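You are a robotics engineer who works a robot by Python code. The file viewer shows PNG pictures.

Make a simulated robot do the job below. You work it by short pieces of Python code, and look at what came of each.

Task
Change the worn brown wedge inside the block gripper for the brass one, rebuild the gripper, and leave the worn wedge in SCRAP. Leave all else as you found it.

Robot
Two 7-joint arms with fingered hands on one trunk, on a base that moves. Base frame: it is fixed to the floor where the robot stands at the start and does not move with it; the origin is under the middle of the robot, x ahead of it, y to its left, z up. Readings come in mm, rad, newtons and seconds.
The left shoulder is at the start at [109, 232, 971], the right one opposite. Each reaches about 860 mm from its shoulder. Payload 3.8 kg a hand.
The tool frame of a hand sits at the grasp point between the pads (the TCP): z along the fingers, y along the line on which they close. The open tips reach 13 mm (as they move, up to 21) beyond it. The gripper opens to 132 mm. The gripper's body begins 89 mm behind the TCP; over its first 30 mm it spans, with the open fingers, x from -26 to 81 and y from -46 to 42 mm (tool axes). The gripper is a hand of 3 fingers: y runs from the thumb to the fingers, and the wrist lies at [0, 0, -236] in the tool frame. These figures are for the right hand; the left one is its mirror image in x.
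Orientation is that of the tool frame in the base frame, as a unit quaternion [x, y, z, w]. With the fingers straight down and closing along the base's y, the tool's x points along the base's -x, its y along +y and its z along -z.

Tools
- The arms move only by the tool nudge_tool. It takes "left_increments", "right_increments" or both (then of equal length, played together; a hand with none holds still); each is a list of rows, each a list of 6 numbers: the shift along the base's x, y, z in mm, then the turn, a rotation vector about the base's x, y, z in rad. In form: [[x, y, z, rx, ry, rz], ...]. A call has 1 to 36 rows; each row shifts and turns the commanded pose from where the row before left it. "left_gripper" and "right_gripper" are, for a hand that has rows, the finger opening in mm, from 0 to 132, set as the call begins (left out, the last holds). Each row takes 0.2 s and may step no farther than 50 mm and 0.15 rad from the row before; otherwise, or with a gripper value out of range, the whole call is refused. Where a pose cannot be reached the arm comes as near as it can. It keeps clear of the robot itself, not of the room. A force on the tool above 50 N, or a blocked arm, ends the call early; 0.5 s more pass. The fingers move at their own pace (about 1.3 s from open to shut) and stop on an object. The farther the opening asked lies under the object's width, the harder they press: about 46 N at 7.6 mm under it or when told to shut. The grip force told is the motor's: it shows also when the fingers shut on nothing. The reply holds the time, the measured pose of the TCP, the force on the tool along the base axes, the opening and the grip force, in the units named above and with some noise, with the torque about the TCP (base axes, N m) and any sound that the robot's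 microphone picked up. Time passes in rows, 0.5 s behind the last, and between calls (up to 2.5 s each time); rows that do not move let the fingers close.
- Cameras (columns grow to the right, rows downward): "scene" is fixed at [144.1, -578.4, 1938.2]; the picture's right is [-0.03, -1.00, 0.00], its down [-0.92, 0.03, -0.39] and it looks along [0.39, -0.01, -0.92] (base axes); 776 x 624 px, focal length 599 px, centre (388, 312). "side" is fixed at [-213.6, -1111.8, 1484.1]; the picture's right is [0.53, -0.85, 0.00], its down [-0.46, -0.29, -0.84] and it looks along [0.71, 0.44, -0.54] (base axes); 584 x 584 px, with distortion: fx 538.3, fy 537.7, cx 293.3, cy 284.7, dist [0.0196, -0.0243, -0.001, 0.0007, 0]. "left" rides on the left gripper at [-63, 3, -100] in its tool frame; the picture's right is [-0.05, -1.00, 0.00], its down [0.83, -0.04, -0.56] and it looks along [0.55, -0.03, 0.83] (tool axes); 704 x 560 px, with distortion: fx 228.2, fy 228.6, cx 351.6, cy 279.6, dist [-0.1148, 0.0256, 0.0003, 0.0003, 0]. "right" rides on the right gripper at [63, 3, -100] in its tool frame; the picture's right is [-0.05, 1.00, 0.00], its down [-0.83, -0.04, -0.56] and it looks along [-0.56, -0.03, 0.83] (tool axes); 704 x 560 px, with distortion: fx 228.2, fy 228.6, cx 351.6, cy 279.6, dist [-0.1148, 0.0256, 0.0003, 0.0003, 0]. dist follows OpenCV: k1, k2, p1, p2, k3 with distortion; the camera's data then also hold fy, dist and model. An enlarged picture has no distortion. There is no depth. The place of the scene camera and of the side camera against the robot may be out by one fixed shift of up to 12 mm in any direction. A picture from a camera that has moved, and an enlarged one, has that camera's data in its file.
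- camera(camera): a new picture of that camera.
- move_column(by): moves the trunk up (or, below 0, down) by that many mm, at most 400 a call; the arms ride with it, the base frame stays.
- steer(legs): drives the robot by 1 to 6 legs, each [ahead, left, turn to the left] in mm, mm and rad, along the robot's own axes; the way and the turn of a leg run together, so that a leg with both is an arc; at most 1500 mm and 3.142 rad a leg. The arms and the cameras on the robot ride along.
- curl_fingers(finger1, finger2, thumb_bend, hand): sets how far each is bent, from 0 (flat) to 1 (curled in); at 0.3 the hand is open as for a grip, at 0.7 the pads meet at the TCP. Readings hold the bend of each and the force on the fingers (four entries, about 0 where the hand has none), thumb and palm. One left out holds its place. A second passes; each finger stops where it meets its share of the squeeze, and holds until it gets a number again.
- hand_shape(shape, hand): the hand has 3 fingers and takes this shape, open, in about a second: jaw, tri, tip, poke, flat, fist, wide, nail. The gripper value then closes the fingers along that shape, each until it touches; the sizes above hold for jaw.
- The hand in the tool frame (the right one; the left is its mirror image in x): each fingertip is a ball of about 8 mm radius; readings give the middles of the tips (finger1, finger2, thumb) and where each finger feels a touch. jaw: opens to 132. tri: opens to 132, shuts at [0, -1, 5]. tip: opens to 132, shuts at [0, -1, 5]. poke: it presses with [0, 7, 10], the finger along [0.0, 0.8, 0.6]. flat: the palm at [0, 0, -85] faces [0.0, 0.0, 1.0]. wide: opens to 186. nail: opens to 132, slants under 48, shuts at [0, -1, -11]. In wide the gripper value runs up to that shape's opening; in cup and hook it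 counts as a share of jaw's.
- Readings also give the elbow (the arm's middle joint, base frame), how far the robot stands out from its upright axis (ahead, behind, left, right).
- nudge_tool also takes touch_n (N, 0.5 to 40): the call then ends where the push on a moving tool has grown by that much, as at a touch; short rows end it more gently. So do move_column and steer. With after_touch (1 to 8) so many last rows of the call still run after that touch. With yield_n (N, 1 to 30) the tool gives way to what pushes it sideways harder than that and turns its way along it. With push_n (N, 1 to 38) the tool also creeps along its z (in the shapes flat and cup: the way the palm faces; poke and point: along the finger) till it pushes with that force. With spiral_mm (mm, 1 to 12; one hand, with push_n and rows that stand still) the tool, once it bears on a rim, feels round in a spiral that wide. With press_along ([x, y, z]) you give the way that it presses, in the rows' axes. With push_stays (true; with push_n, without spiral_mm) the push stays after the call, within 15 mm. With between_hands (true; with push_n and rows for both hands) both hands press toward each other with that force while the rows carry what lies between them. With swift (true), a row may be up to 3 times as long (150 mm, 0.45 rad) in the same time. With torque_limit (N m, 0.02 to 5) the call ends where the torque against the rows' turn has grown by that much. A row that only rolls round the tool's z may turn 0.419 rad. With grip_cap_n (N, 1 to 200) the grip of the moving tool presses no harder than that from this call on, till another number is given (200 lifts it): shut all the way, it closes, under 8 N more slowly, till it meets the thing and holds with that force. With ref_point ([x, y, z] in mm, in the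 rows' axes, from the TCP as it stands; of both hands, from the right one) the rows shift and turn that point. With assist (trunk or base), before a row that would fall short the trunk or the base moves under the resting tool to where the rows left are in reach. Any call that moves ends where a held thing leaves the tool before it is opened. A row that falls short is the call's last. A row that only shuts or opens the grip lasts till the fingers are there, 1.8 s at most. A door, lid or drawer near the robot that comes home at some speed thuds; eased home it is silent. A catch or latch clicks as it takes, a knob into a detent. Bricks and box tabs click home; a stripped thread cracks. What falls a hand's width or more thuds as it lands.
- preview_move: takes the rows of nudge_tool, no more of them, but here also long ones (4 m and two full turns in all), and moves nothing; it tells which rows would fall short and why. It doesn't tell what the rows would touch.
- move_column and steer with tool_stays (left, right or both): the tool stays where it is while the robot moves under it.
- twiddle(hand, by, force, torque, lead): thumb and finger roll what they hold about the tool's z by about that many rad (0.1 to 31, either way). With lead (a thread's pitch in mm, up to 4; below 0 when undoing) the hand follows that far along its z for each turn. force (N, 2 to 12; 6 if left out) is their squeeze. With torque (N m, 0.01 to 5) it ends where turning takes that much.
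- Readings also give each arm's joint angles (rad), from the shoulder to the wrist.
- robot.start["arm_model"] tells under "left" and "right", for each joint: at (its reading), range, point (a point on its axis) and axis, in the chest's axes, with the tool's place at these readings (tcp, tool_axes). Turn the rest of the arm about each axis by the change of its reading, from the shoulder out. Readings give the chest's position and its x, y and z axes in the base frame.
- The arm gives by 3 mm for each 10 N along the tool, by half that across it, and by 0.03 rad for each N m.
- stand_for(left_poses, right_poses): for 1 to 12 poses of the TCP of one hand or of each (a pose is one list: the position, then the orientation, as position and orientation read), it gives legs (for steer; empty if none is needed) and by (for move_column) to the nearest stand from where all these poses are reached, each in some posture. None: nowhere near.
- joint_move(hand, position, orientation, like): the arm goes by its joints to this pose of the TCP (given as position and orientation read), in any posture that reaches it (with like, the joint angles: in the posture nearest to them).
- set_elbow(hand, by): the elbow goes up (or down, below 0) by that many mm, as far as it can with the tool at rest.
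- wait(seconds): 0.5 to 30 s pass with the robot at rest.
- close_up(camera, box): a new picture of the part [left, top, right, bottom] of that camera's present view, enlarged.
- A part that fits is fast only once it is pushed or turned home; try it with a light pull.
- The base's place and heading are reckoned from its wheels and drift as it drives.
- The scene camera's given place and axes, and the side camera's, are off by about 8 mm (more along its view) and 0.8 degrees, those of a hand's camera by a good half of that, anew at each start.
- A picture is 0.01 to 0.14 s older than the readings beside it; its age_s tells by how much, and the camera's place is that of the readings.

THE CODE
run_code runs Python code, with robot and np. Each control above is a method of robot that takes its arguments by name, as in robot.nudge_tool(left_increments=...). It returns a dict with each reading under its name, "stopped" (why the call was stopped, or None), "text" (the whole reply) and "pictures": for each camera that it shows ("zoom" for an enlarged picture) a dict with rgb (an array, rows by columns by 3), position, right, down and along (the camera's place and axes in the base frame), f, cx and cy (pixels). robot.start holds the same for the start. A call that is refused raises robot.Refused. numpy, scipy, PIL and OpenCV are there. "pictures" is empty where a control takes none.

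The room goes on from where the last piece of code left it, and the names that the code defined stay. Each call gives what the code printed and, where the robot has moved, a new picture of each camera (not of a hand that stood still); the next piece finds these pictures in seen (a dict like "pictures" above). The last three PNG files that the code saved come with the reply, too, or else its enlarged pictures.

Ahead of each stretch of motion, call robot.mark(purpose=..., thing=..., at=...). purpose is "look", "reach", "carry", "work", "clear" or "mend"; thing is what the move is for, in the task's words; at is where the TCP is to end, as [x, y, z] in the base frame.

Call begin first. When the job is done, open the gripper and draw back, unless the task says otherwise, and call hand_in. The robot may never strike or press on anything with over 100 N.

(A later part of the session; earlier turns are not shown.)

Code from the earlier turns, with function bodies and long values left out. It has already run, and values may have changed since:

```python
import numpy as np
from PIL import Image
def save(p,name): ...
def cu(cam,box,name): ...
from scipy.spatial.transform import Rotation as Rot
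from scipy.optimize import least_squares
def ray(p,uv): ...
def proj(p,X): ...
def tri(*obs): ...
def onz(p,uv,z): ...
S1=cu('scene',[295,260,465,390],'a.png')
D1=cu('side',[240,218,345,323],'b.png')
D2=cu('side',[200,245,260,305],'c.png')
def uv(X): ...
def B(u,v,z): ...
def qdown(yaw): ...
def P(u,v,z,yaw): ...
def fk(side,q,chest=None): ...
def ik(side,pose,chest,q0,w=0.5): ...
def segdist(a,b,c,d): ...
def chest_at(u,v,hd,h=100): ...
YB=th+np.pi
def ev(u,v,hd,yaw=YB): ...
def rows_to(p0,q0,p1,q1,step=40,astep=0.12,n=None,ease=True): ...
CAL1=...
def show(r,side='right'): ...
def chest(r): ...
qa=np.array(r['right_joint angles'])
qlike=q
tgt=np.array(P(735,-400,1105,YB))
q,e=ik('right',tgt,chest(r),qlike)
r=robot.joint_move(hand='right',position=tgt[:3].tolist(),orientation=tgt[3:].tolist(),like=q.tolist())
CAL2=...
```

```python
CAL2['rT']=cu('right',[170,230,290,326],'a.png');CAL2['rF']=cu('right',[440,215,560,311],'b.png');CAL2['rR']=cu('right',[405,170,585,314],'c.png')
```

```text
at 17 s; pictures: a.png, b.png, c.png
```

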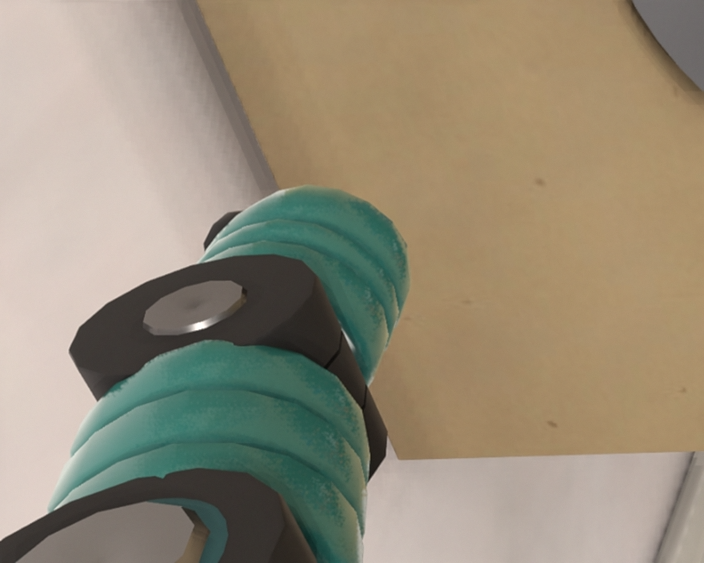

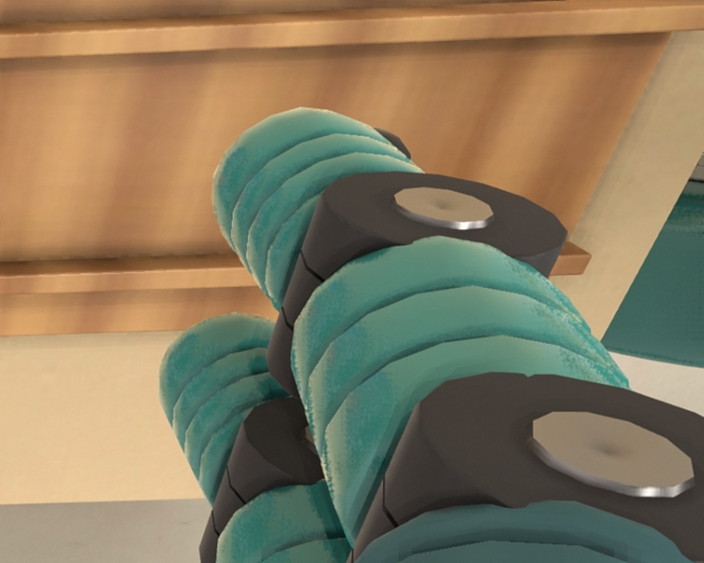

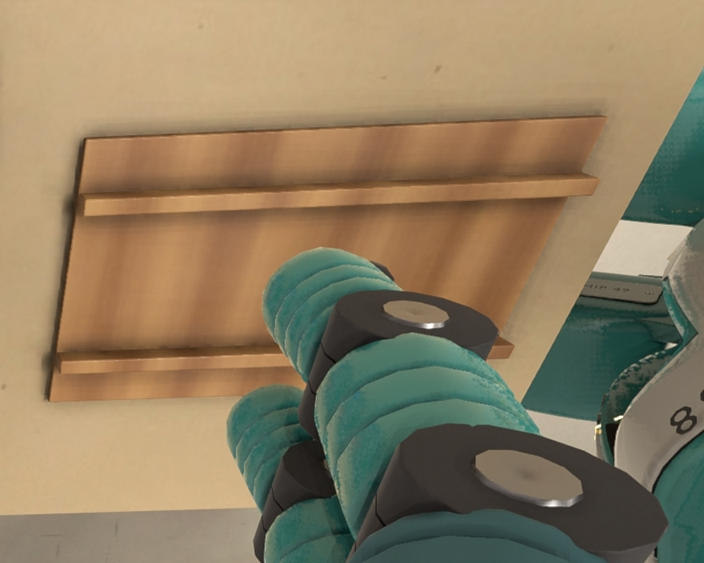

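```python
CAL2['sR']=cu('scene',[230,360,420,520],'a.png');CAL2['dK']=cu('side',[85,255,245,415],'b.png');CAL2['lK']=cu('left',[130,150,350,325],'c.png')
```

```text
at 17 s; pictures: a.png, b.png, c.png
```

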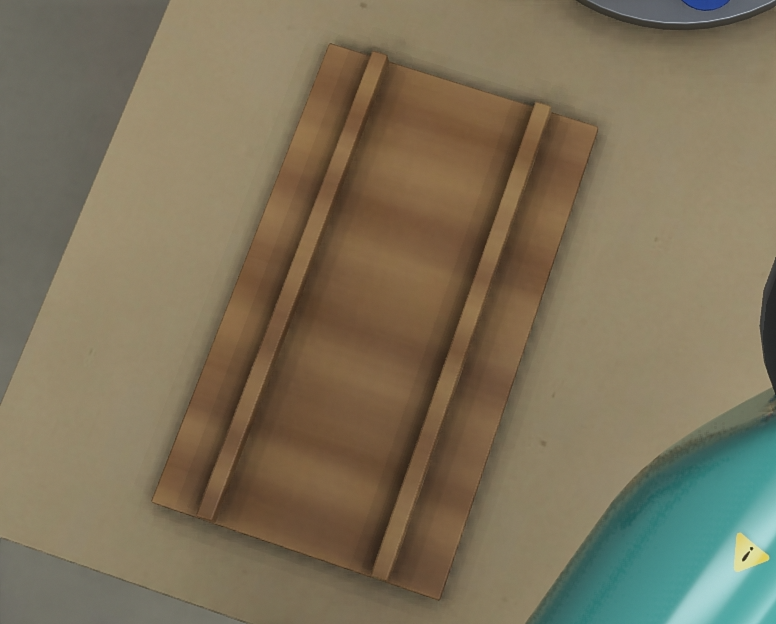

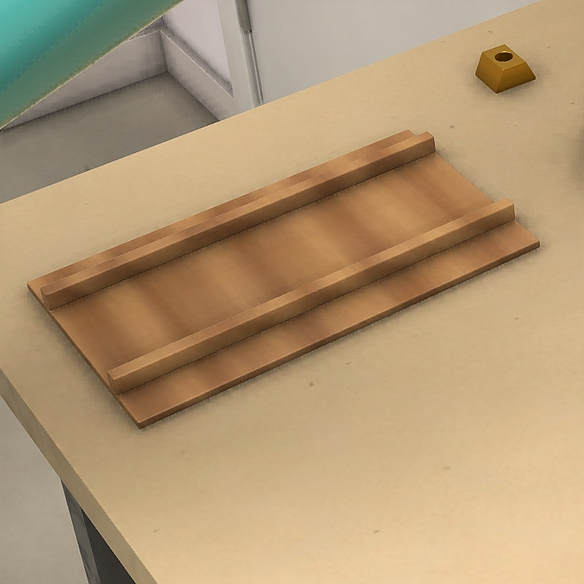

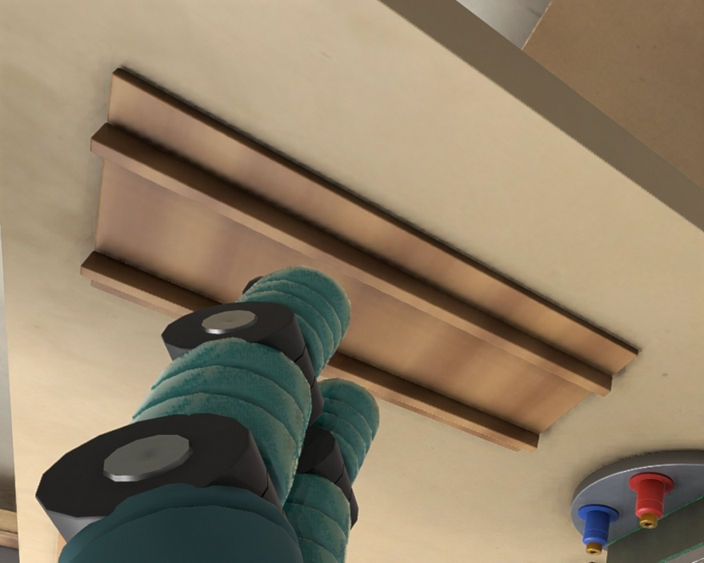

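```python
CAMS=['scene','side','right','left']
def corr(p,c):
    M=np.stack([p['right'],p['down'],p['along']],1).astype(float)
    u_,_,v_=np.linalg.svd(M);M=u_@v_
    q=dict(p);q['position']=np.array(p['position'])+M@c[:3];M2=M@Rot.from_rotvec(c[3:6]).as_matrix()
    q['right'],q['down'],q['along']=M2.T;return q
def tool(r,side='right'): return np.array(r[side+'_position']),Rot.from_quat(r[side+'_orientation']).as_matrix()
def tips(r,side='right'):
    p,R=tool(r,side);return [p+R@np.array(t) for t in r[side+'_fingertips']]
OBS=[];KN=[];SIL=[]
def add(cam,p,sig=1.5,**k):
    for n,px in k.items(): OBS.append((cam,p,n,np.array(px,float),sig))
add('scene',S1,studL=(327.5,156.5),studR=(640,247),red=(354,375.5),blue=(510.5,423),wedge=(91,334))
add('side',D1,studL=(175,121),studR=(401.5,261),red=(88,349),blue=(199,429));add('side',D2,wedge=(226,248))
add('right',CAL1['rG'],studL=(450,396),studR=(173,381),red=(388,203),blue=(248.5,195),wedge=(609,173))
add('left',CAL1['lG'],sig=3,red=(180.5,360),blue=(337.5,399.5))
add('right',CAL2['rG'],studL=(269.5,485.5),studR=(230.5,124),red=(421,351),blue=(424,188),wedge=(425,528.5),rBR=(600.5,228),rBL=(565,486))
add('left',CAL2['lG'],studL=(379.5,389),studR=(202,441),red=(225,242),blue=(144,283),wedge=(397,77.5))
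add('right',CAL2['rR'],sig=2,rBR=(85,139),rFR=(606,116),rBL=(50,401))
add('scene',CAL2['sR'],sig=2,rBR=(598,127),rFR=(441,599),rBL=(330,43),rFL=(152,500))
add('side',CAL2['dK'],sig=2,rBR=(539.5,241.5),rFR=(140,424),rBL=(408,129),rFL=(27,282))
add('left',CAL2['lK'],sig=2,rFL=(114,73),rBL=(638,353),rFR=(91,284))
for X,px in zip(tips(CAL1['r']),[(88,338),(166,314),(461,490)]): KN.append(('side',CAL1['dR'],X,np.array(px,float),3))
for X,px in zip(tips(CAL1['r'],'left'),[(262,336),(210,352)]): KN.append(('side',CAL1['dR'],X,np.array(px,float),3))
for X,px in zip(tips(CAL2['r']),[(143,451),(97,426),(497,313)]): KN.append(('side',CAL2['dR'],X,np.array(px,float),2))
t=tips(CAL2['r'])
SIL.append(('right',CAL2['rT'],t[2],[(240,211),(275,191),(305,186),(345,195),(380,215),(402,243),(410,275)]))
SIL.append(('right',CAL2['rF'],t[0],[(213,185),(221,160),(245,130),(275,113),(303,108),(340,115),(375,129)]))
SIL.append(('right',CAL2['rF'],t[1],[(160,382),(165,358),(188,330),(215,317),(240,314),(272,320)]))
t=tips(CAL2['r'],'left')
SIL.append(('left',CAL2['lK'],t[0],[(262,279),(280,269),(300,267),(325,275),(345,292),(351,312)]))
SIL.append(('left',CAL2['lK'],t[1],[(320,380),(335,378),(358,384),(374,398),(380,415)]))
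def bundle(verbose=True):
    global CC,LM
    names=sorted({o[2] for o in OBS});X0=[]
    for n in names: X0.append(tri(*[(o[1],o[3]) for o in OBS if o[2]==n])[0])
    def f(x,det=False):
        C={c:x[6*i:6*i+6] for i,c in enumerate(CAMS)};L=dict(zip(names,x[25:].reshape(-1,3)));res=[];cache={}
        def cp(c,p):
            if id(p) not in cache: cache[id(p)]=corr(p,C[c])
            return cache[id(p)]
        for c,p,n,px,s in OBS:
            e=proj(cp(c,p),L[n])-px;res+=list(e/s)
            if det: print(c,n,e,end='; ')
        for c,p,X,px,s in KN:
            e=proj(cp(c,p),X)-px;res+=list(e/s)
            if det: print(c,'tip',e,end='; ')
        for c,p,X,pxs in SIL:
            es=[]
            for px in pxs:
                o,d=ray(cp(c,p),px);es.append(np.linalg.norm(np.cross(X-o,d))-x[24])
            res+=[e/0.6 for e in es]
            if det: print('sil',np.array(es),end='; ')
        for c in CAMS:
            s=(15,0.02) if c in('scene','side') else (4,0.008)
            res+=list(C[c][:3]/s[0])+list(C[c][3:]/s[1])
        res.append((x[24]-8.3)/0.5)
        zs=[L[n][2] for n in('rBR','rFR','rBL','rFL')];res+=[(z-np.mean(zs))/0.3 for z in zs]
        res+=[(L['studL'][2]-L['studR'][2])/0.2,(L['red'][2]-L['blue'][2])/0.2]
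        return np.array(res)
    s=least_squares(f,np.r_[np.zeros(24),8.3,np.ravel(X0)],x_scale='jac')
    CC={c:s.x[6*i:6*i+6] for i,c in enumerate(CAMS)};LM=dict(zip(names,s.x[25:].reshape(-1,3)))
    if verbose: f(s.x,True);print()
    print('cost',s.cost,'R',s.x[24])
    for c in CAMS: print(c,CC[c][:3],np.degrees(CC[c][3:]).round(2).tolist())
    for n in names: print(n,uv(LM[n]))
bundle()
```

```text
scene studL [-0.2 -0.5]; scene studR [-0.2  0.1]; scene red [0.2 0. ]; scene blue [ 0.3 -0.3]; scene wedge [0.1 0.5]; side studL [0.2 0.1]; side studR [-0.  -0.2]; side red [-0.2 -0.2]; side blue [-0.1  0.2]; side wedge [-0.2 -0. ]; right studL [ 0.4 -0.3]; right studR [ 0.5 -1.3]; right red [0.5 1. ]; right blue [0.8 0.1]; right wedge [0.3 0.7]; left red [0.1 0.7]; left blue [1.1 0.3]; right studL [-0.1  0.2]; right studR [-0.1 -0.8]; right red [-0.1 -0.6]; right blue [ 0.2 -0.3]; right wedge [-1.1  0.1]; right rBR [-0.   0.3]; right rBL [-1.   0.4]; left studL [-0.7  0.8]; left studR [1.4 0. ]; left red [-0.2 -0.6]; left blue [ 0.  -0.5]; left wedge [-0.6 -0.3]; right rBR [ 0.3 -0.2]; right rFR [-0.7 -0.2]; right rBL [-1.8  0. ]; scene rBR [ 0.4 -0.2]; scene rFR [-0.2  0.7]; scene rBL [-0.7  0.9]; scene rFL [-0.  -1.1]; side rBR [-0.   0.1]; side rFR [-1.8  0.4]; side rBL [-1.   1.2]; side rFL [0.8 0.1]; left rFL [-1.1 -0. ]; left rBL [-1.8  0.8]; left rFR [1.  1.4]; side tip [-1.7  0.9]; side tip [0.7 2.5]; side tip [ 3.9 -1.2]; side tip [ 5.2 -0.1]; side tip [1.4 0.8]; side tip [-1.8 -0.6]; side tip [-2.3  0. ]; side tip [ 2.2 -1.3]; sil [ 0.5  0.4  0.3 -0.2 -0.1  0.1  0.5]; sil [ 0.1  0.2  0.3  0.4  0.1 -0.4 -0.3]; sil [-0.5 -0.3 -0.1 -0.  -0.  -0.1]; sil [-0.3 -0.3 -0.3 -0.4 -0.3 -0.5]; sil [0.3 0.3 0.3 0.2 0. ]; 
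cost 19.31675854911266 R 8.086652822800925
scene [ -8.2 -12.3  -8.7] [0.38, -0.33, -0.26]
side [ 5.7 -8.7 12.5] [-0.2, -0.17, 0.12]
right [-3.1  1.5  2.9] [0.53, -0.02, -0.47]
left [ 0.7 -1.2 -1.5] [-0.22, -0.22, -0.52]
blue [ 703.4 -404.   884.8]
rBL [ 618.1 -235.6  844.4]
rBR [ 618.1 -375.4  844.4]
rFL [ 389.7 -234.5  844.4]
rFR [ 388.3 -375.3  844.4]
red [ 703.6 -335.8  884.8]
studL [ 769.9 -304.2  944.6]
studR [ 769.4 -436.3  944.6]
wedge [ 697.6 -217.8  855.7]
at 17 s; pictures: none, as the robot has not moved
```

```python
def K(cam,p): return corr(p,CC[cam])
s1,d1,r2,l2,r1=K('scene',S1),K('side',D1),K('right',CAL2['rG']),K('left',CAL2['lG']),K('right',CAL1['rG'])
def T(n,*o):
    X,e=tri(*o);print(n,uv(X),e);return X
T('fR top front-outer',(d1,(316,106)),(r2,(259,284)),(r1,(254,478)))
T('fR top back-outer',(d1,(358,96)),(r2,(191,287)))
T('fR top back-inner',(d1,(344,89)),(r2,(193,310)))
T('fR base top front-outer',(d1,(326,235)),(r2,(277,209)),(r1,(223,366)))
T('fR base top back-outer',(d1,(380,219)),(r2,(204,212)))
T('fR base bot front-outer',(d1,(327,289)),(r2,(279,200)),(r1,(227,340)))
T('fR base top front-inner',(d1,(292,215)),(r1,(276,368)))
T('fL top front-inner',(d1,(222,46)),(r2,(276,448)))
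T('fL top back-inner',(d1,(263,38)),(r2,(215,450)))
T('fL base top front-inner',(d1,(221,170)),(r2,(292,381)),(r1,(351,373)))
T('fL base bot front-inner',(d1,(223,221)),(r2,(292,363)),(r1,(349,347)))
T('fL base top back-inner',(d1,(276,154)),(r2,(226,382)))
T('cov FR',(d1,(366,353)),(r2,(321,65)),(s1,(648,335)))
T('cov BR',(d1,(481,299)),(r2,(149,72)),(s1,(686,217)))
T('cov FL',(d1,(100,178)),(r2,(340,488)),(s1,(279,226)))
T('nutR top c',(d1,(401.5,269)),(r2,(231,121.5)),(s1,(639,251)))
def outline(p,pxs,z): return np.array([uv(onz(p,px,z)) for px in pxs])
print(outline(r2,[(188,120),(274,122),(231,73),(231,170)],940))
k=K('side',CAL2['dK']);rr=K('right',CAL2['rR']);ss=K('scene',CAL2['sR'])
T('railR back top R',(k,(514,203)),(rr,(84,200)),(ss,(550,105)))
T('railR front top R',(k,(114,379)),(rr,(598,178)),(ss,(388,579)))
T('railL back top R',(k,(435,137)),(rr,(58,362)),(ss,(388,55)))
T('railL front top R',(k,(47,295)),(ss,(212,519)))
```

```text
fR top front-outer [ 759.2 -404.1 1001. ] [4.8, 1.3, 4.9]
fR top back-outer [ 779.4 -400.1  991.4] [0.1, 0.1]
fR top back-inner [ 779.5 -393.   991.2] [0.4, 0.4]
fR base top front-outer [ 755.8 -412.7  948.7] [1.1, 1.6, 2.3]
fR base top back-outer [ 781.1 -410.9  945.7] [0.0, 0.0]
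fR base bot front-outer [ 757.9 -410.5  926.4] [1.3, 0.6, 1.4]
fR base top front-inner [ 757.4 -389.7  946. ] [0.6, 0.6]
fL top front-inner [ 758.7 -349.9  997.7] [0.5, 0.5]
fL top back-inner [ 778.9 -347.9  993.7] [0.5, 0.5]
fL base top front-inner [ 755.5 -353.1  949.1] [1.2, 1.7, 2.4]
fL base bot front-inner [ 757.6 -350.9  927.5] [1.4, 1.1, 1.5]
fL base top back-inner [ 781.4 -351.   946.4] [0.0, 0.0]
cov FR [ 741.6 -449.5  924.4] [0.6, 0.7, 0.7]
cov BR [ 796.2 -449.8  925. ] [0.6, 0.5, 0.3]
cov FL [ 742.3 -291.3  925. ] [1.0, 1.4, 0.5]
nutR top c [ 769.4 -436.4  941.2] [0.1, 0.2, 0.3]
[[ 783.2 -437.4  940. ]
 [ 756.2 -435.6  940. ]
 [ 768.1 -449.5  940. ]
 [ 771.5 -422.3  940. ]]
railR back top R [ 618.5 -351.1  856.2] [0.1, 0.1, 0.2]
railR front top R [ 388.9 -351.1  856.2] [0.1, 0.1, 0.1]
railL back top R [ 619.1 -267.   855.4] [0.2, 0.6, 0.7]
railL front top R [ 389.4 -266.3  855.4] [0.2, 0.2]
at 17 s; pictures: none, as the robot has not moved
```

```python
robot.mark(purpose='reach',thing='right finger of the block gripper',at=B(769.6,-400.2,965).tolist())
r=robot.hand_shape(shape='tip',hand='right');show(r);print(r['right_bend'])
```

```text
t 17.6 stop None
 uvz [ 734.8 -400.2 1105.1] yaw-YB deg -0.02 z axis(uv) [0.0007, 0.0044]
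 F(uvz) [-0.8  0.1  0.6] T [-0.01, -0.01, 0.0] w 131.9 gf 0.1 tip
 ff [0.0, 0.0, 0.0, 0.0, 0.0, 0.1] tips [[11.8, 74.1, 5.2], [-11.8, 74.2, 5.7], [-0.1, -75.1, 4.4]]
 q [2.564, 1.108, -1.644, 0.988, -1.166, 1.909, 0.559] chest [87.8, -226.4, 1053.4]
[0.3, 0.3, 0.3]
at 18 s; pictures: scene, side
```

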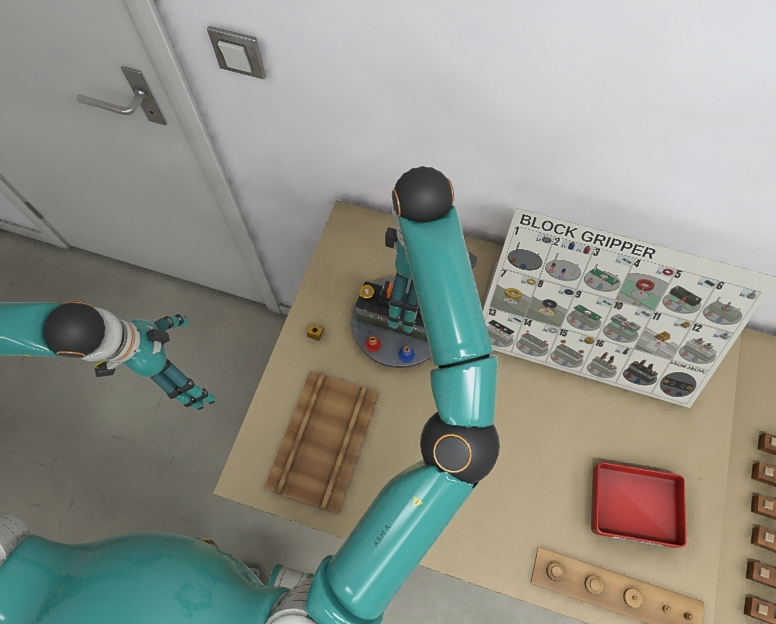

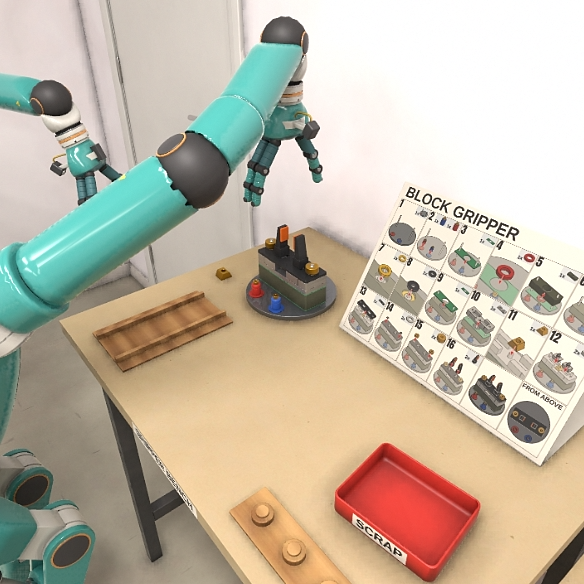

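```python
from scipy.spatial.transform import Slerp
def cur(): return np.array(r['right_position'],float),Rot.from_quat(r['right_orientation'])
def path_rows(wps,yaw=None,vmax=40,rad=20,v0=12,v1=6,R1=None,turn=(0,1),start=None):
    """wps: bench-frame waypoints; corners rounded; eased ends; the turn is spread over the share `turn` of the path"""
    p0,R0=cur() if start is None else start
    pts=[p0]+[B(*w) for w in wps];dense=[pts[0]]
    for i in range(1,len(pts)-1):
        a,b,c=pts[i-1],pts[i],pts[i+1];la,lc=np.linalg.norm(b-a),np.linalg.norm(c-b);k=min(rad,la*.5,lc*.5)
        s_,e_=b+(a-b)/la*k,b+(c-b)/lc*k
        for t in np.linspace(0,1,12): dense.append((1-t)**2*s_+2*t*(1-t)*b+t*t*e_)
    dense.append(pts[-1]);dense=np.array(dense)
    S=np.r_[0,np.cumsum(np.linalg.norm(np.diff(dense,axis=0),axis=1)+1e-9)];L=S[-1]
    if R1 is None: R1=Rot.from_quat(qdown(YB if yaw is None else yaw))
    rv=(R1*R0.inv()).as_rotvec();ang=np.linalg.norm(rv)
    g=np.linspace(0,L,400);acc=9.
    v=np.minimum(vmax,np.minimum(np.sqrt(v0**2+2*acc*g),np.sqrt(v1**2+2*acc*(L-g))))
    fr=np.clip((g/L-turn[0])/(turn[1]-turn[0]),0,1)
    dt=np.maximum(np.diff(g)/v[1:],np.diff(fr)*ang/0.135);tt=np.r_[0,np.cumsum(dt)]
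    n=max(1,int(np.ceil(tt[-1])));ss_=np.interp(np.linspace(0,tt[-1],n+1),tt,g)
    Pn=np.stack([np.interp(ss_,S,dense[:,k]) for k in range(3)],1);F=np.interp(ss_,g,fr)
    return [[float(x) for x in np.r_[Pn[i+1]-Pn[i],rv*(F[i+1]-F[i])]] for i in range(n)]
def nud(rows,quiet=False,**kw):
    global r
    if 'grip' in kw: kw['right_gripper']=kw.pop('grip')
    r=robot.nudge_tool(right_increments=rows,**kw)
    if not quiet: show(r)
    return r
def go(wps,yaw=None,vmax=40,rad=20,v0=12,v1=6,R1=None,turn=(0,1),**kw):
    return nud(path_rows(wps,yaw,vmax,rad,v0,v1,R1,turn),**kw)
def still(n=1,**kw): return nud([[0]*6]*n,**kw)
def mark(purpose,thing,at): robot.mark(purpose=purpose,thing=thing,at=[float(x) for x in B(*at)])
from PIL import ImageDraw
RAW={}
def look(cam,at,half=None,name=None,marks=(),lines=(),flip=None):
    """enlarged picture round the bench point `at`; returns corrected camera"""
    base=robot.camera(camera=cam)['pictures'][cam];c=proj(K(cam,base),B(*at));H,W=base['rgb'].shape[:2]
    if half is None: half=W/12+0.5
    hh=half*H/W;cx=min(max(c[0],half),W-half);cy=min(max(c[1],hh),H-hh)
    p=robot.close_up(camera=cam,box=[int(round(x)) for x in (cx-half,cy-hh,cx+half,cy+hh)])['pictures']['zoom'];RAW[cam]=p
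    q=K(cam,p);draw(q,name or cam+'_z.png',marks,lines);return q
def draw(q,name,marks=(),lines=()):
    im=Image.fromarray(np.asarray(q['rgb']).astype('uint8'));d=ImageDraw.Draw(im)
    for m in marks:
        x,y=proj(q,B(*m));d.line([x-5,y,x+5,y],fill=(255,0,255));d.line([x,y-5,x,y+5],fill=(255,0,255))
    for l in lines:
        d.line([tuple(proj(q,B(*m))) for m in l],fill=(0,255,255))
    im.save(name)
def rect(u,v,z,a,b): return [(u-a,v-b,z),(u+a,v-b,z),(u+a,v+b,z),(u-a,v+b,z),(u-a,v-b,z)]
def circ(u,v,z,a): return [(u+a*np.cos(t),v+a*np.sin(t),z) for t in np.linspace(0,2*np.pi,41)]
def tipm(): return [tuple(uv(t)) for t in tips(r)]
GU,GV=769.6,-370.2
go([(GU,GV-30,1050),(GU,GV-30,1012)],grip=48)
q1=look('right',(GU,GV-30,965),110,'a.png',tipm(),[rect(GU,GV-30,946,12,11),rect(GU,GV+30,946,12,11),rect(GU,GV,925,28,80)])
q2=look('side',(GU,GV-30,985),None,'b.png',tipm(),[rect(GU,GV-30,946,12,11)])
q3=look('left',(GU,GV-30,985),None,'c.png',tipm(),[rect(GU,GV+30,946,12,11)])
```

```text
t 19.3 stop None
 uvz [ 769.7 -398.9 1012.7] yaw-YB deg -0.02 z axis(uv) [0.0021, -0.0039]
 F(uvz) [-0.4  0.2 -1.3] T [0.01, 0.0, -0.01] w 52.7 gf 1.4 tip
 ff [0.0, 0.1, 0.0, 0.0, 0.0, 0.1] tips [[11.5, 32.7, 4.7], [-12.5, 32.9, 5.6], [0.3, -37.5, 4.1]]
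 q [2.393, 1.098, -1.649, 1.028, -1.206, 1.731, 0.548] chest [87.8, -226.4, 1053.4]
  | right joints allow a turn about the tool's z of: [2.443, -3.491]
at 19 s; pictures: scene, right, side, a.png, b.png, c.png
```

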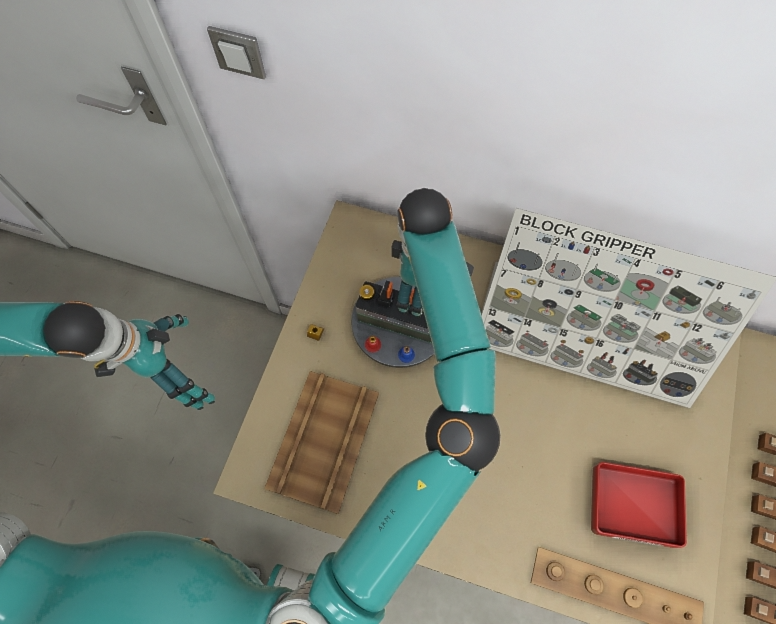

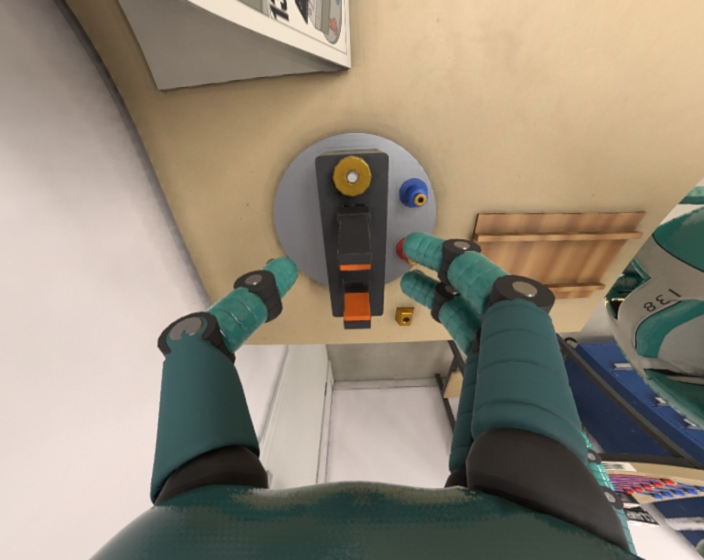

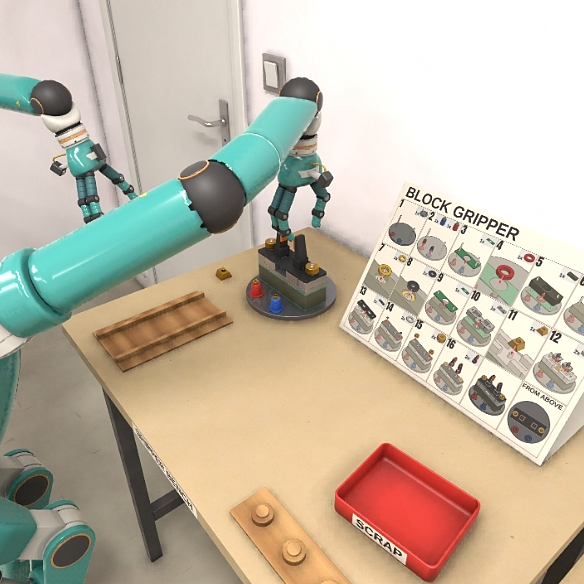

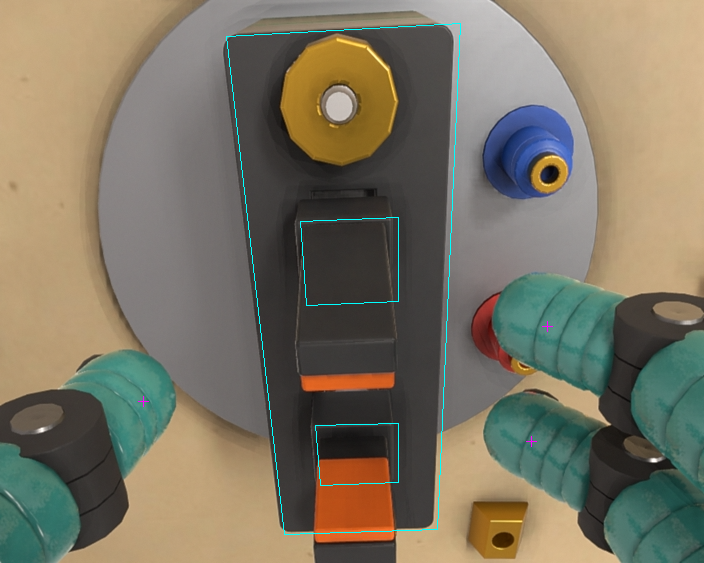

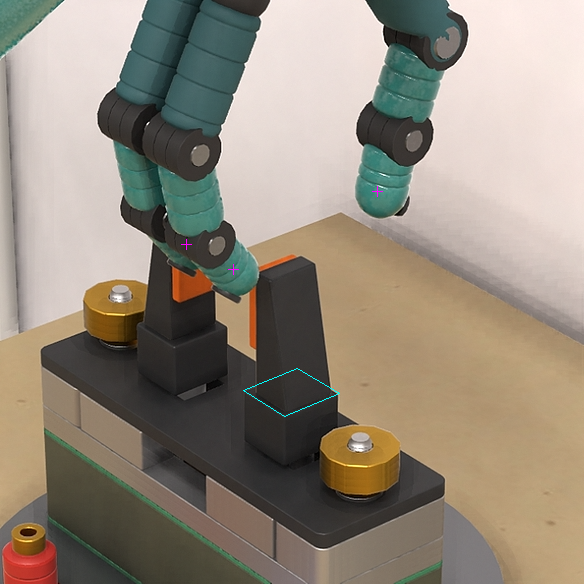

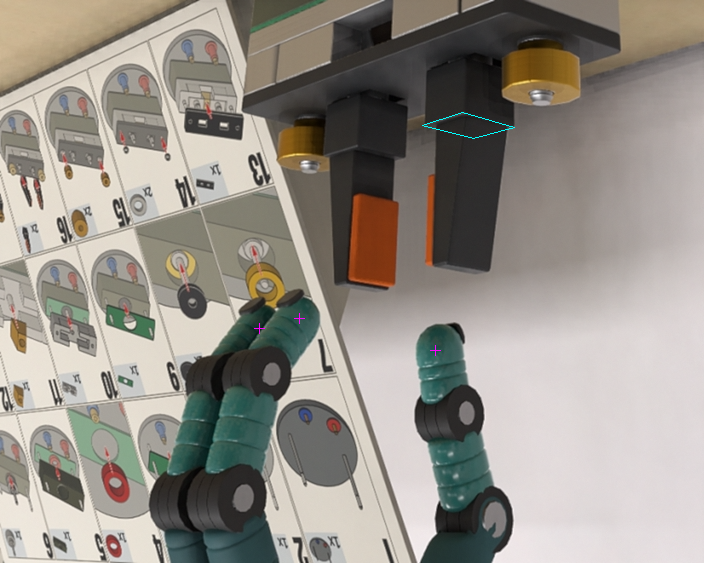

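```python
for n,px in dict(studR=(339,105),blue=(549,173),wedge=(503,541)).items(): print(n,proj(q1,LM[n])-px)
print(RAW['right']['position'],RAW['right']['along'].tolist(),seen['right']['position'],seen['right']['along'].tolist())
rr_=robot.camera(camera='right');print(rr_['text'])
CAL3=dict(rG=RAW['right'],d=RAW['side'],l=RAW['left'])
add('right',CAL3['rG'],studR=(339,105),blue=(549,173),wedge=(503,541))
bundle(False)
```

```text
studR [7.5 1.3]
blue [5.8 2.8]
wedge [1.6 0.6]
[ 570.6 -689.9 1114. ] [0.2105, 0.51, -0.8341] [ 570.6 -689.9 1114. ] [0.2105, 0.51, -0.8341]
taken
cost 27.93107153360216 R 7.938460866056343
scene [ -9.  -12.5  -9.7] [0.38, -0.28, -0.37]
side [ 5.9 -9.3 11.1] [-0.25, -0.15, 0.06]
right [-2.7  1.9  2.5] [0.58, -0.11, -0.56]
left [ 0.3 -1.  -1.4] [-0.12, -0.13, -0.61]
blue [ 704.2 -404.2  883.9]
rBL [ 618.2 -235.6  843.9]
rBR [ 618.3 -375.6  843.9]
rFL [ 389.6 -235.2  843.9]
rFR [ 388.4 -375.7  843.9]
red [ 704.1 -335.8  883.9]
studL [ 770.4 -304.   943.8]
studR [ 770.4 -436.4  943.8]
wedge [ 698.  -217.7  854.9]
at 19 s; pictures: none, as the robot has not moved
```

```python
GU,GV=770.6,-370.2
mark('reach','right finger of the block gripper',(GU,GV-30,941))
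go([(GU+1,GV-30,941)],v1=4)
q1=look('right',(GU,GV-30,945),70,'a.png',tipm(),[rect(GU,GV-30,945,12,11)])
q2=look('side',(GU,GV-30,955),None,'b.png',tipm())
q3=look('left',(GU,GV-30,955),None,'c.png',tipm())
```

```text
t 20.7 stop None
 uvz [ 772.2 -401.4  940.2] yaw-YB deg -0.02 z axis(uv) [0.0021, -0.0039]
 F(uvz) [ 0.3  0.  -0.1] T [0.02, -0.02, -0.02] w 47.7 gf 0.1 tip
 ff [0.0, 0.1, 0.0, 0.0, 0.0, 0.1] tips [[11.9, 32.4, 4.6], [-12.8, 32.2, 4.3], [0.6, -32.6, 4.5]]
 q [2.3, 1.134, -1.695, 1.154, -1.211, 1.573, 0.592] chest [88.5, -226.5, 1053.6]
  | right joints allow a turn about the tool's z of: [2.443, -3.491]
at 21 s; pictures: scene, right, side, a.png, b.png, c.png
```

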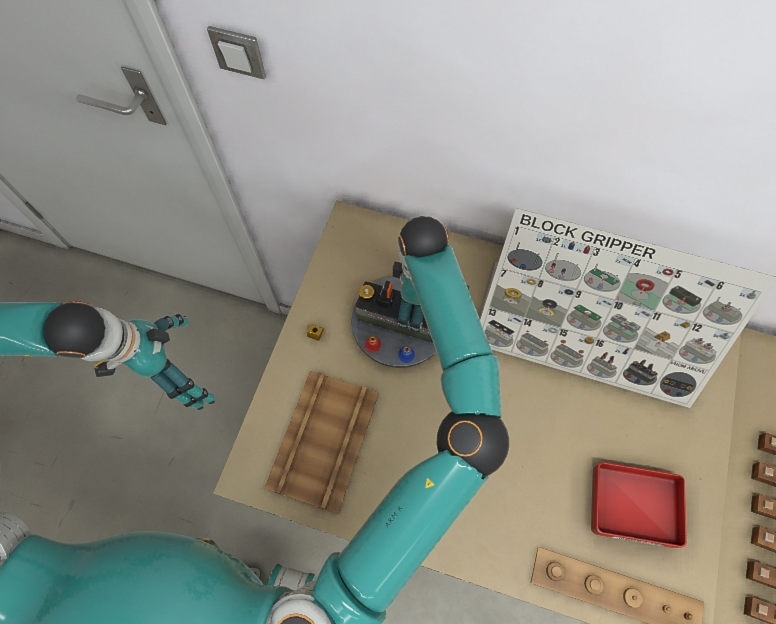

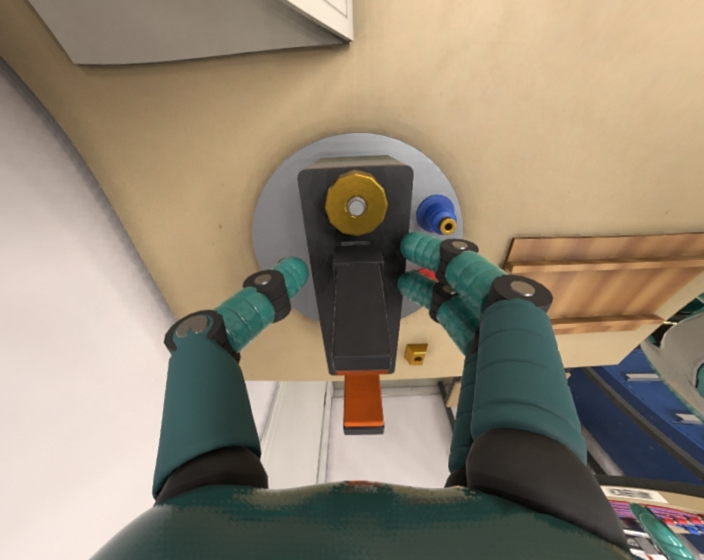

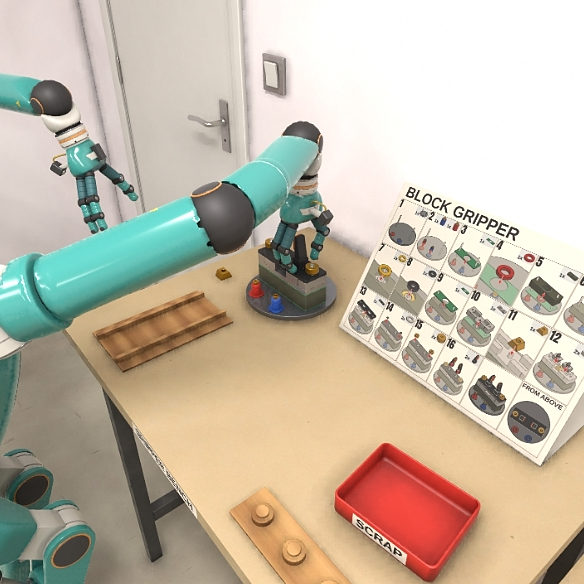

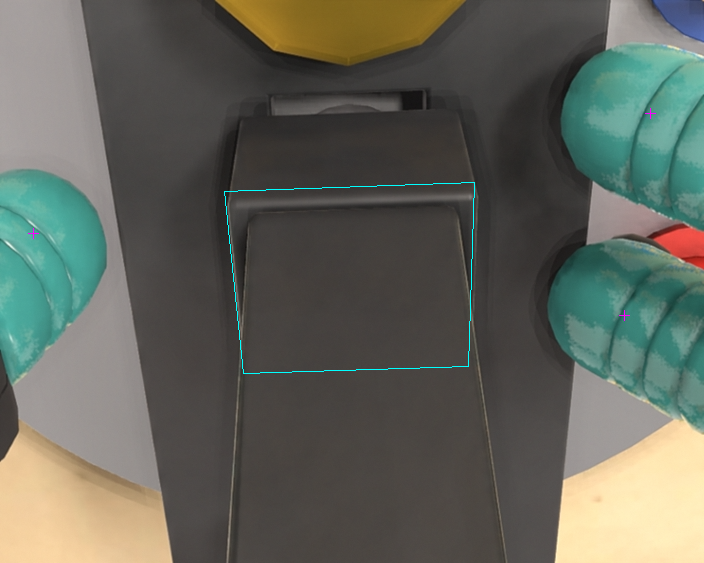

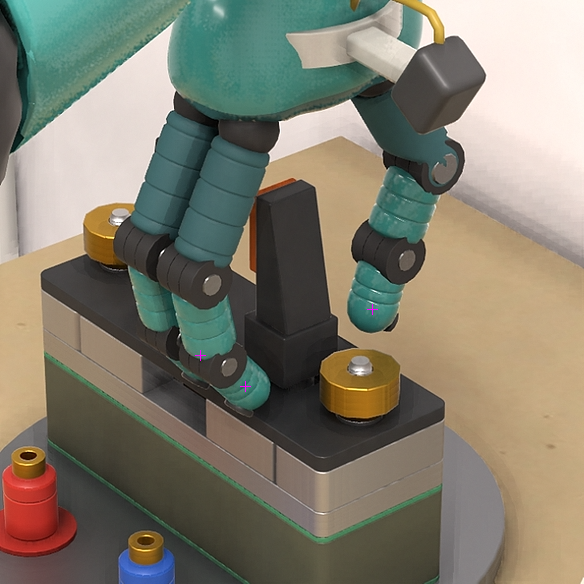

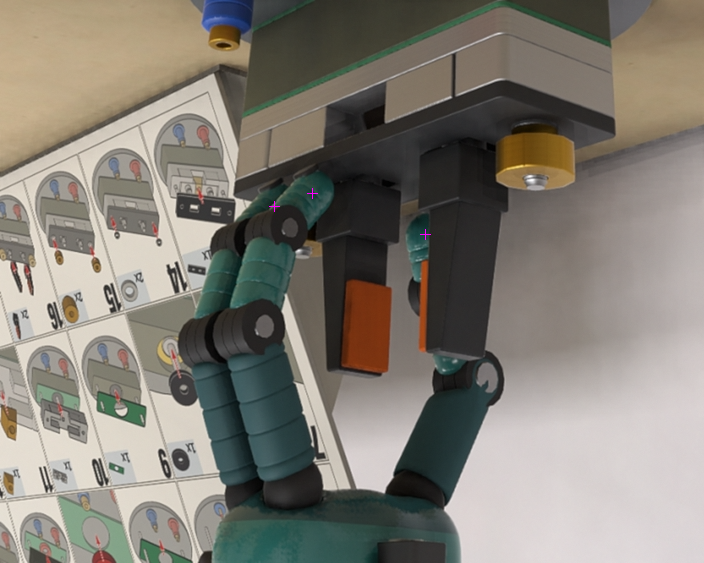

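```python
CMD=[B(771.7,-401.3,940.2),Rot.from_quat(r['right_orientation'])]
def cur(): return CMD[0].copy(),CMD[1]
def sync():
    CMD[0]=np.array(r['right_position'],float);CMD[1]=Rot.from_quat(r['right_orientation'])
def nud(rows,quiet=False,**kw):
    global r
    if 'grip' in kw: kw['right_gripper']=kw.pop('grip')
    r=robot.nudge_tool(right_increments=rows,**kw)
    for x in rows: CMD[0]=CMD[0]+np.array(x[:3]);CMD[1]=Rot.from_rotvec(x[3:])*CMD[1]
    if r['stopped'] or 'commanded pose is now' in r['text'] or any(k in kw for k in('push_n','yield_n')): sync()
    if not quiet: show(r);print(' CMD',uv(CMD[0]))
    return r
def row(du=0,dv=0,dz=0,rz=0): return [float(x) for x in np.r_[B(du,dv,dz),0,0,rz]]
nud(path_rows([(770.6,-400.6,941)])+[row()]*3,grip=0,grip_cap_n=20)
q1=look('right',(GU,GV-30,945),70,'a.png',tipm(),[rect(GU,GV-30,945,12,11)])
q2=look('side',(GU,GV-30,955),None,'b.png')
```

```text
t 22.0 stop None
 uvz [ 770.5 -402.   941.3] yaw-YB deg -0.18 z axis(uv) [-0.0033, 0.0023]
 F(uvz) [-1.8 -1.   0.4] T [0.0, 0.03, 0.01] w 19.4 gf 4.0 tip
 ff [1.3, 1.4, 0.0, 0.0, 1.3, 0.0] tips [[12.3, 17.7, 5.4], [-11.8, 17.7, 6.1], [0.2, -19.8, 4.2]]
 q [2.299, 1.14, -1.691, 1.159, -1.204, 1.574, 0.593] chest [88.3, -226.4, 1053.6]
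  | left_mean force: [0.25, -0.15, 0.12]
  | right_mean force: [-0.53, 0.11, -0.02]
  | right_touch: [[11.1, 11.3, 6.0], [-10.8, 12.0, 6.1], [0.1, -12.2, 4.1]]
  | right joints allow a turn about the tool's z of: [2.443, -3.491]
 CMD [ 770.6 -400.6  941. ]
at 22 s; pictures: scene, right, side, a.png, b.png
```

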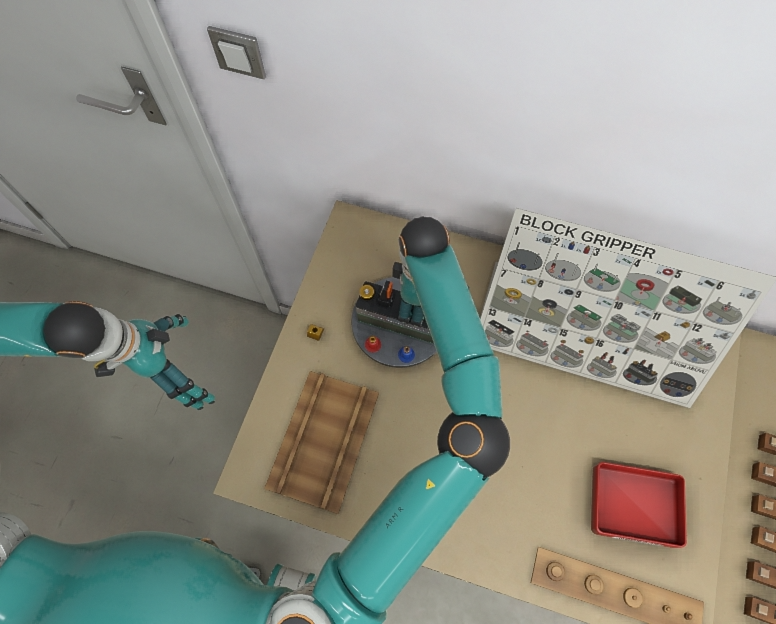

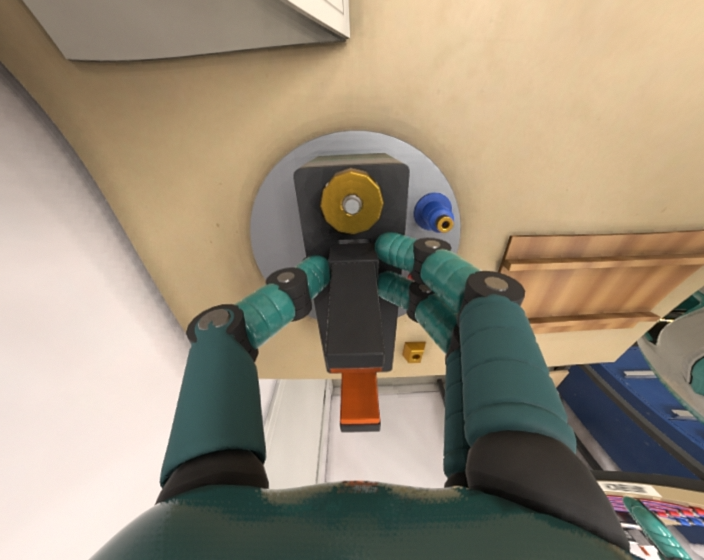

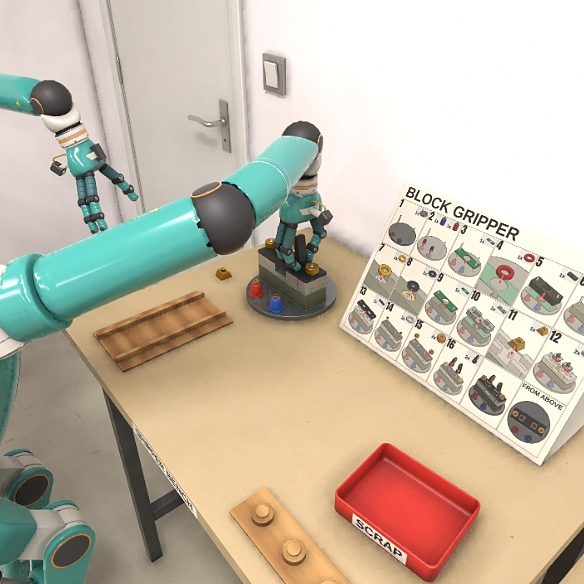

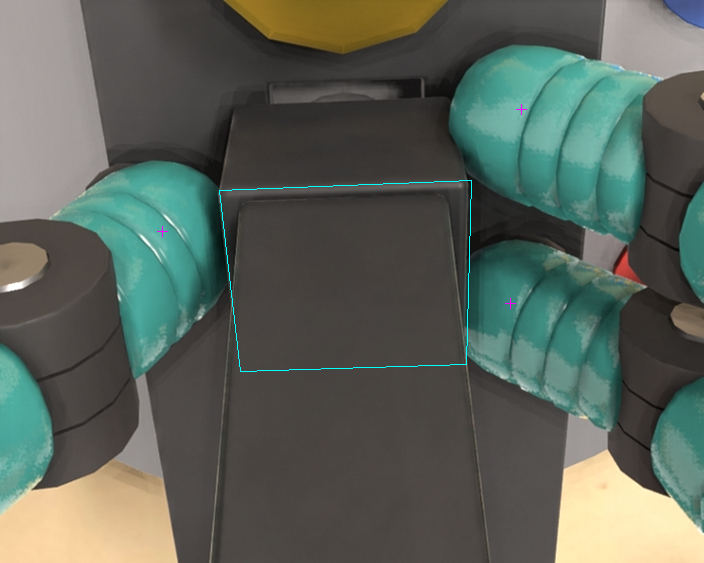

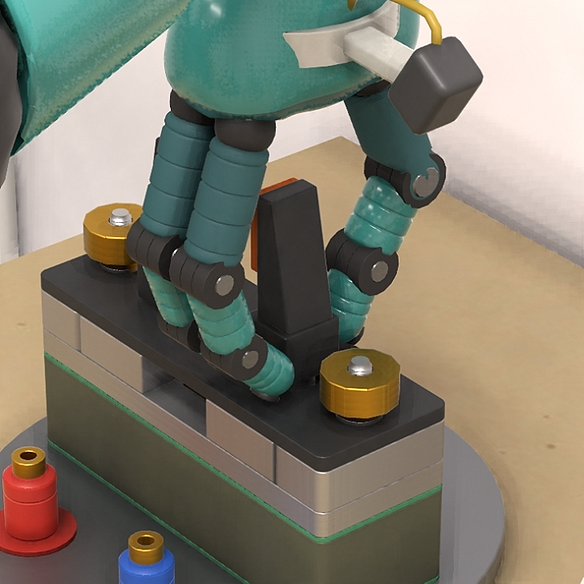

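```python
REC={}
def rec(n): REC[n]=dict(r={k:v for k,v in r.items() if k!='pictures'},cmd=uv(CMD[0]),z=dict(RAW))
rec('fR_grasp')
mark('work','right finger of the block gripper',(770.6,-400.6,953))
nud([row()]*2+[row(dz=2)]*6,touch_n=16)
q1=look('right',(GU,GV-30,950),70,'a.png',tipm())
q2=look('side',(GU,GV-30,955),None,'b.png')
q3=look('left',(GU,GV-30,945),None,'c.png')
```

```text
t 23.9 stop None
 uvz [ 770.9 -401.4  953.3] yaw-YB deg -0.02 z axis(uv) [-0.0049, 0.0035]
 F(uvz) [ 0.1  0.3 -0.7] T [0.01, 0.01, 0.01] w 20.0 gf 19.5 tip
 ff [9.3, 9.5, 0.0, 0.0, 18.9, 0.1] tips [[12.9, 16.7, 4.9], [-12.3, 17.5, 5.5], [-0.2, -17.6, 3.4]]
 q [2.314, 1.133, -1.684, 1.133, -1.201, 1.602, 0.581] chest [88.5, -226.5, 1053.6]
  | right_touch: [[10.3, 12.0, 5.3], [-11.1, 12.3, 5.6], [0.1, -11.6, 3.2]]
  | right joints allow a turn about the tool's z of: [2.443, -3.491]
  | heard: pop
 CMD [ 770.6 -400.6  953. ]
at 24 s; pictures: scene, right, side, a.png, b.png, c.png
```

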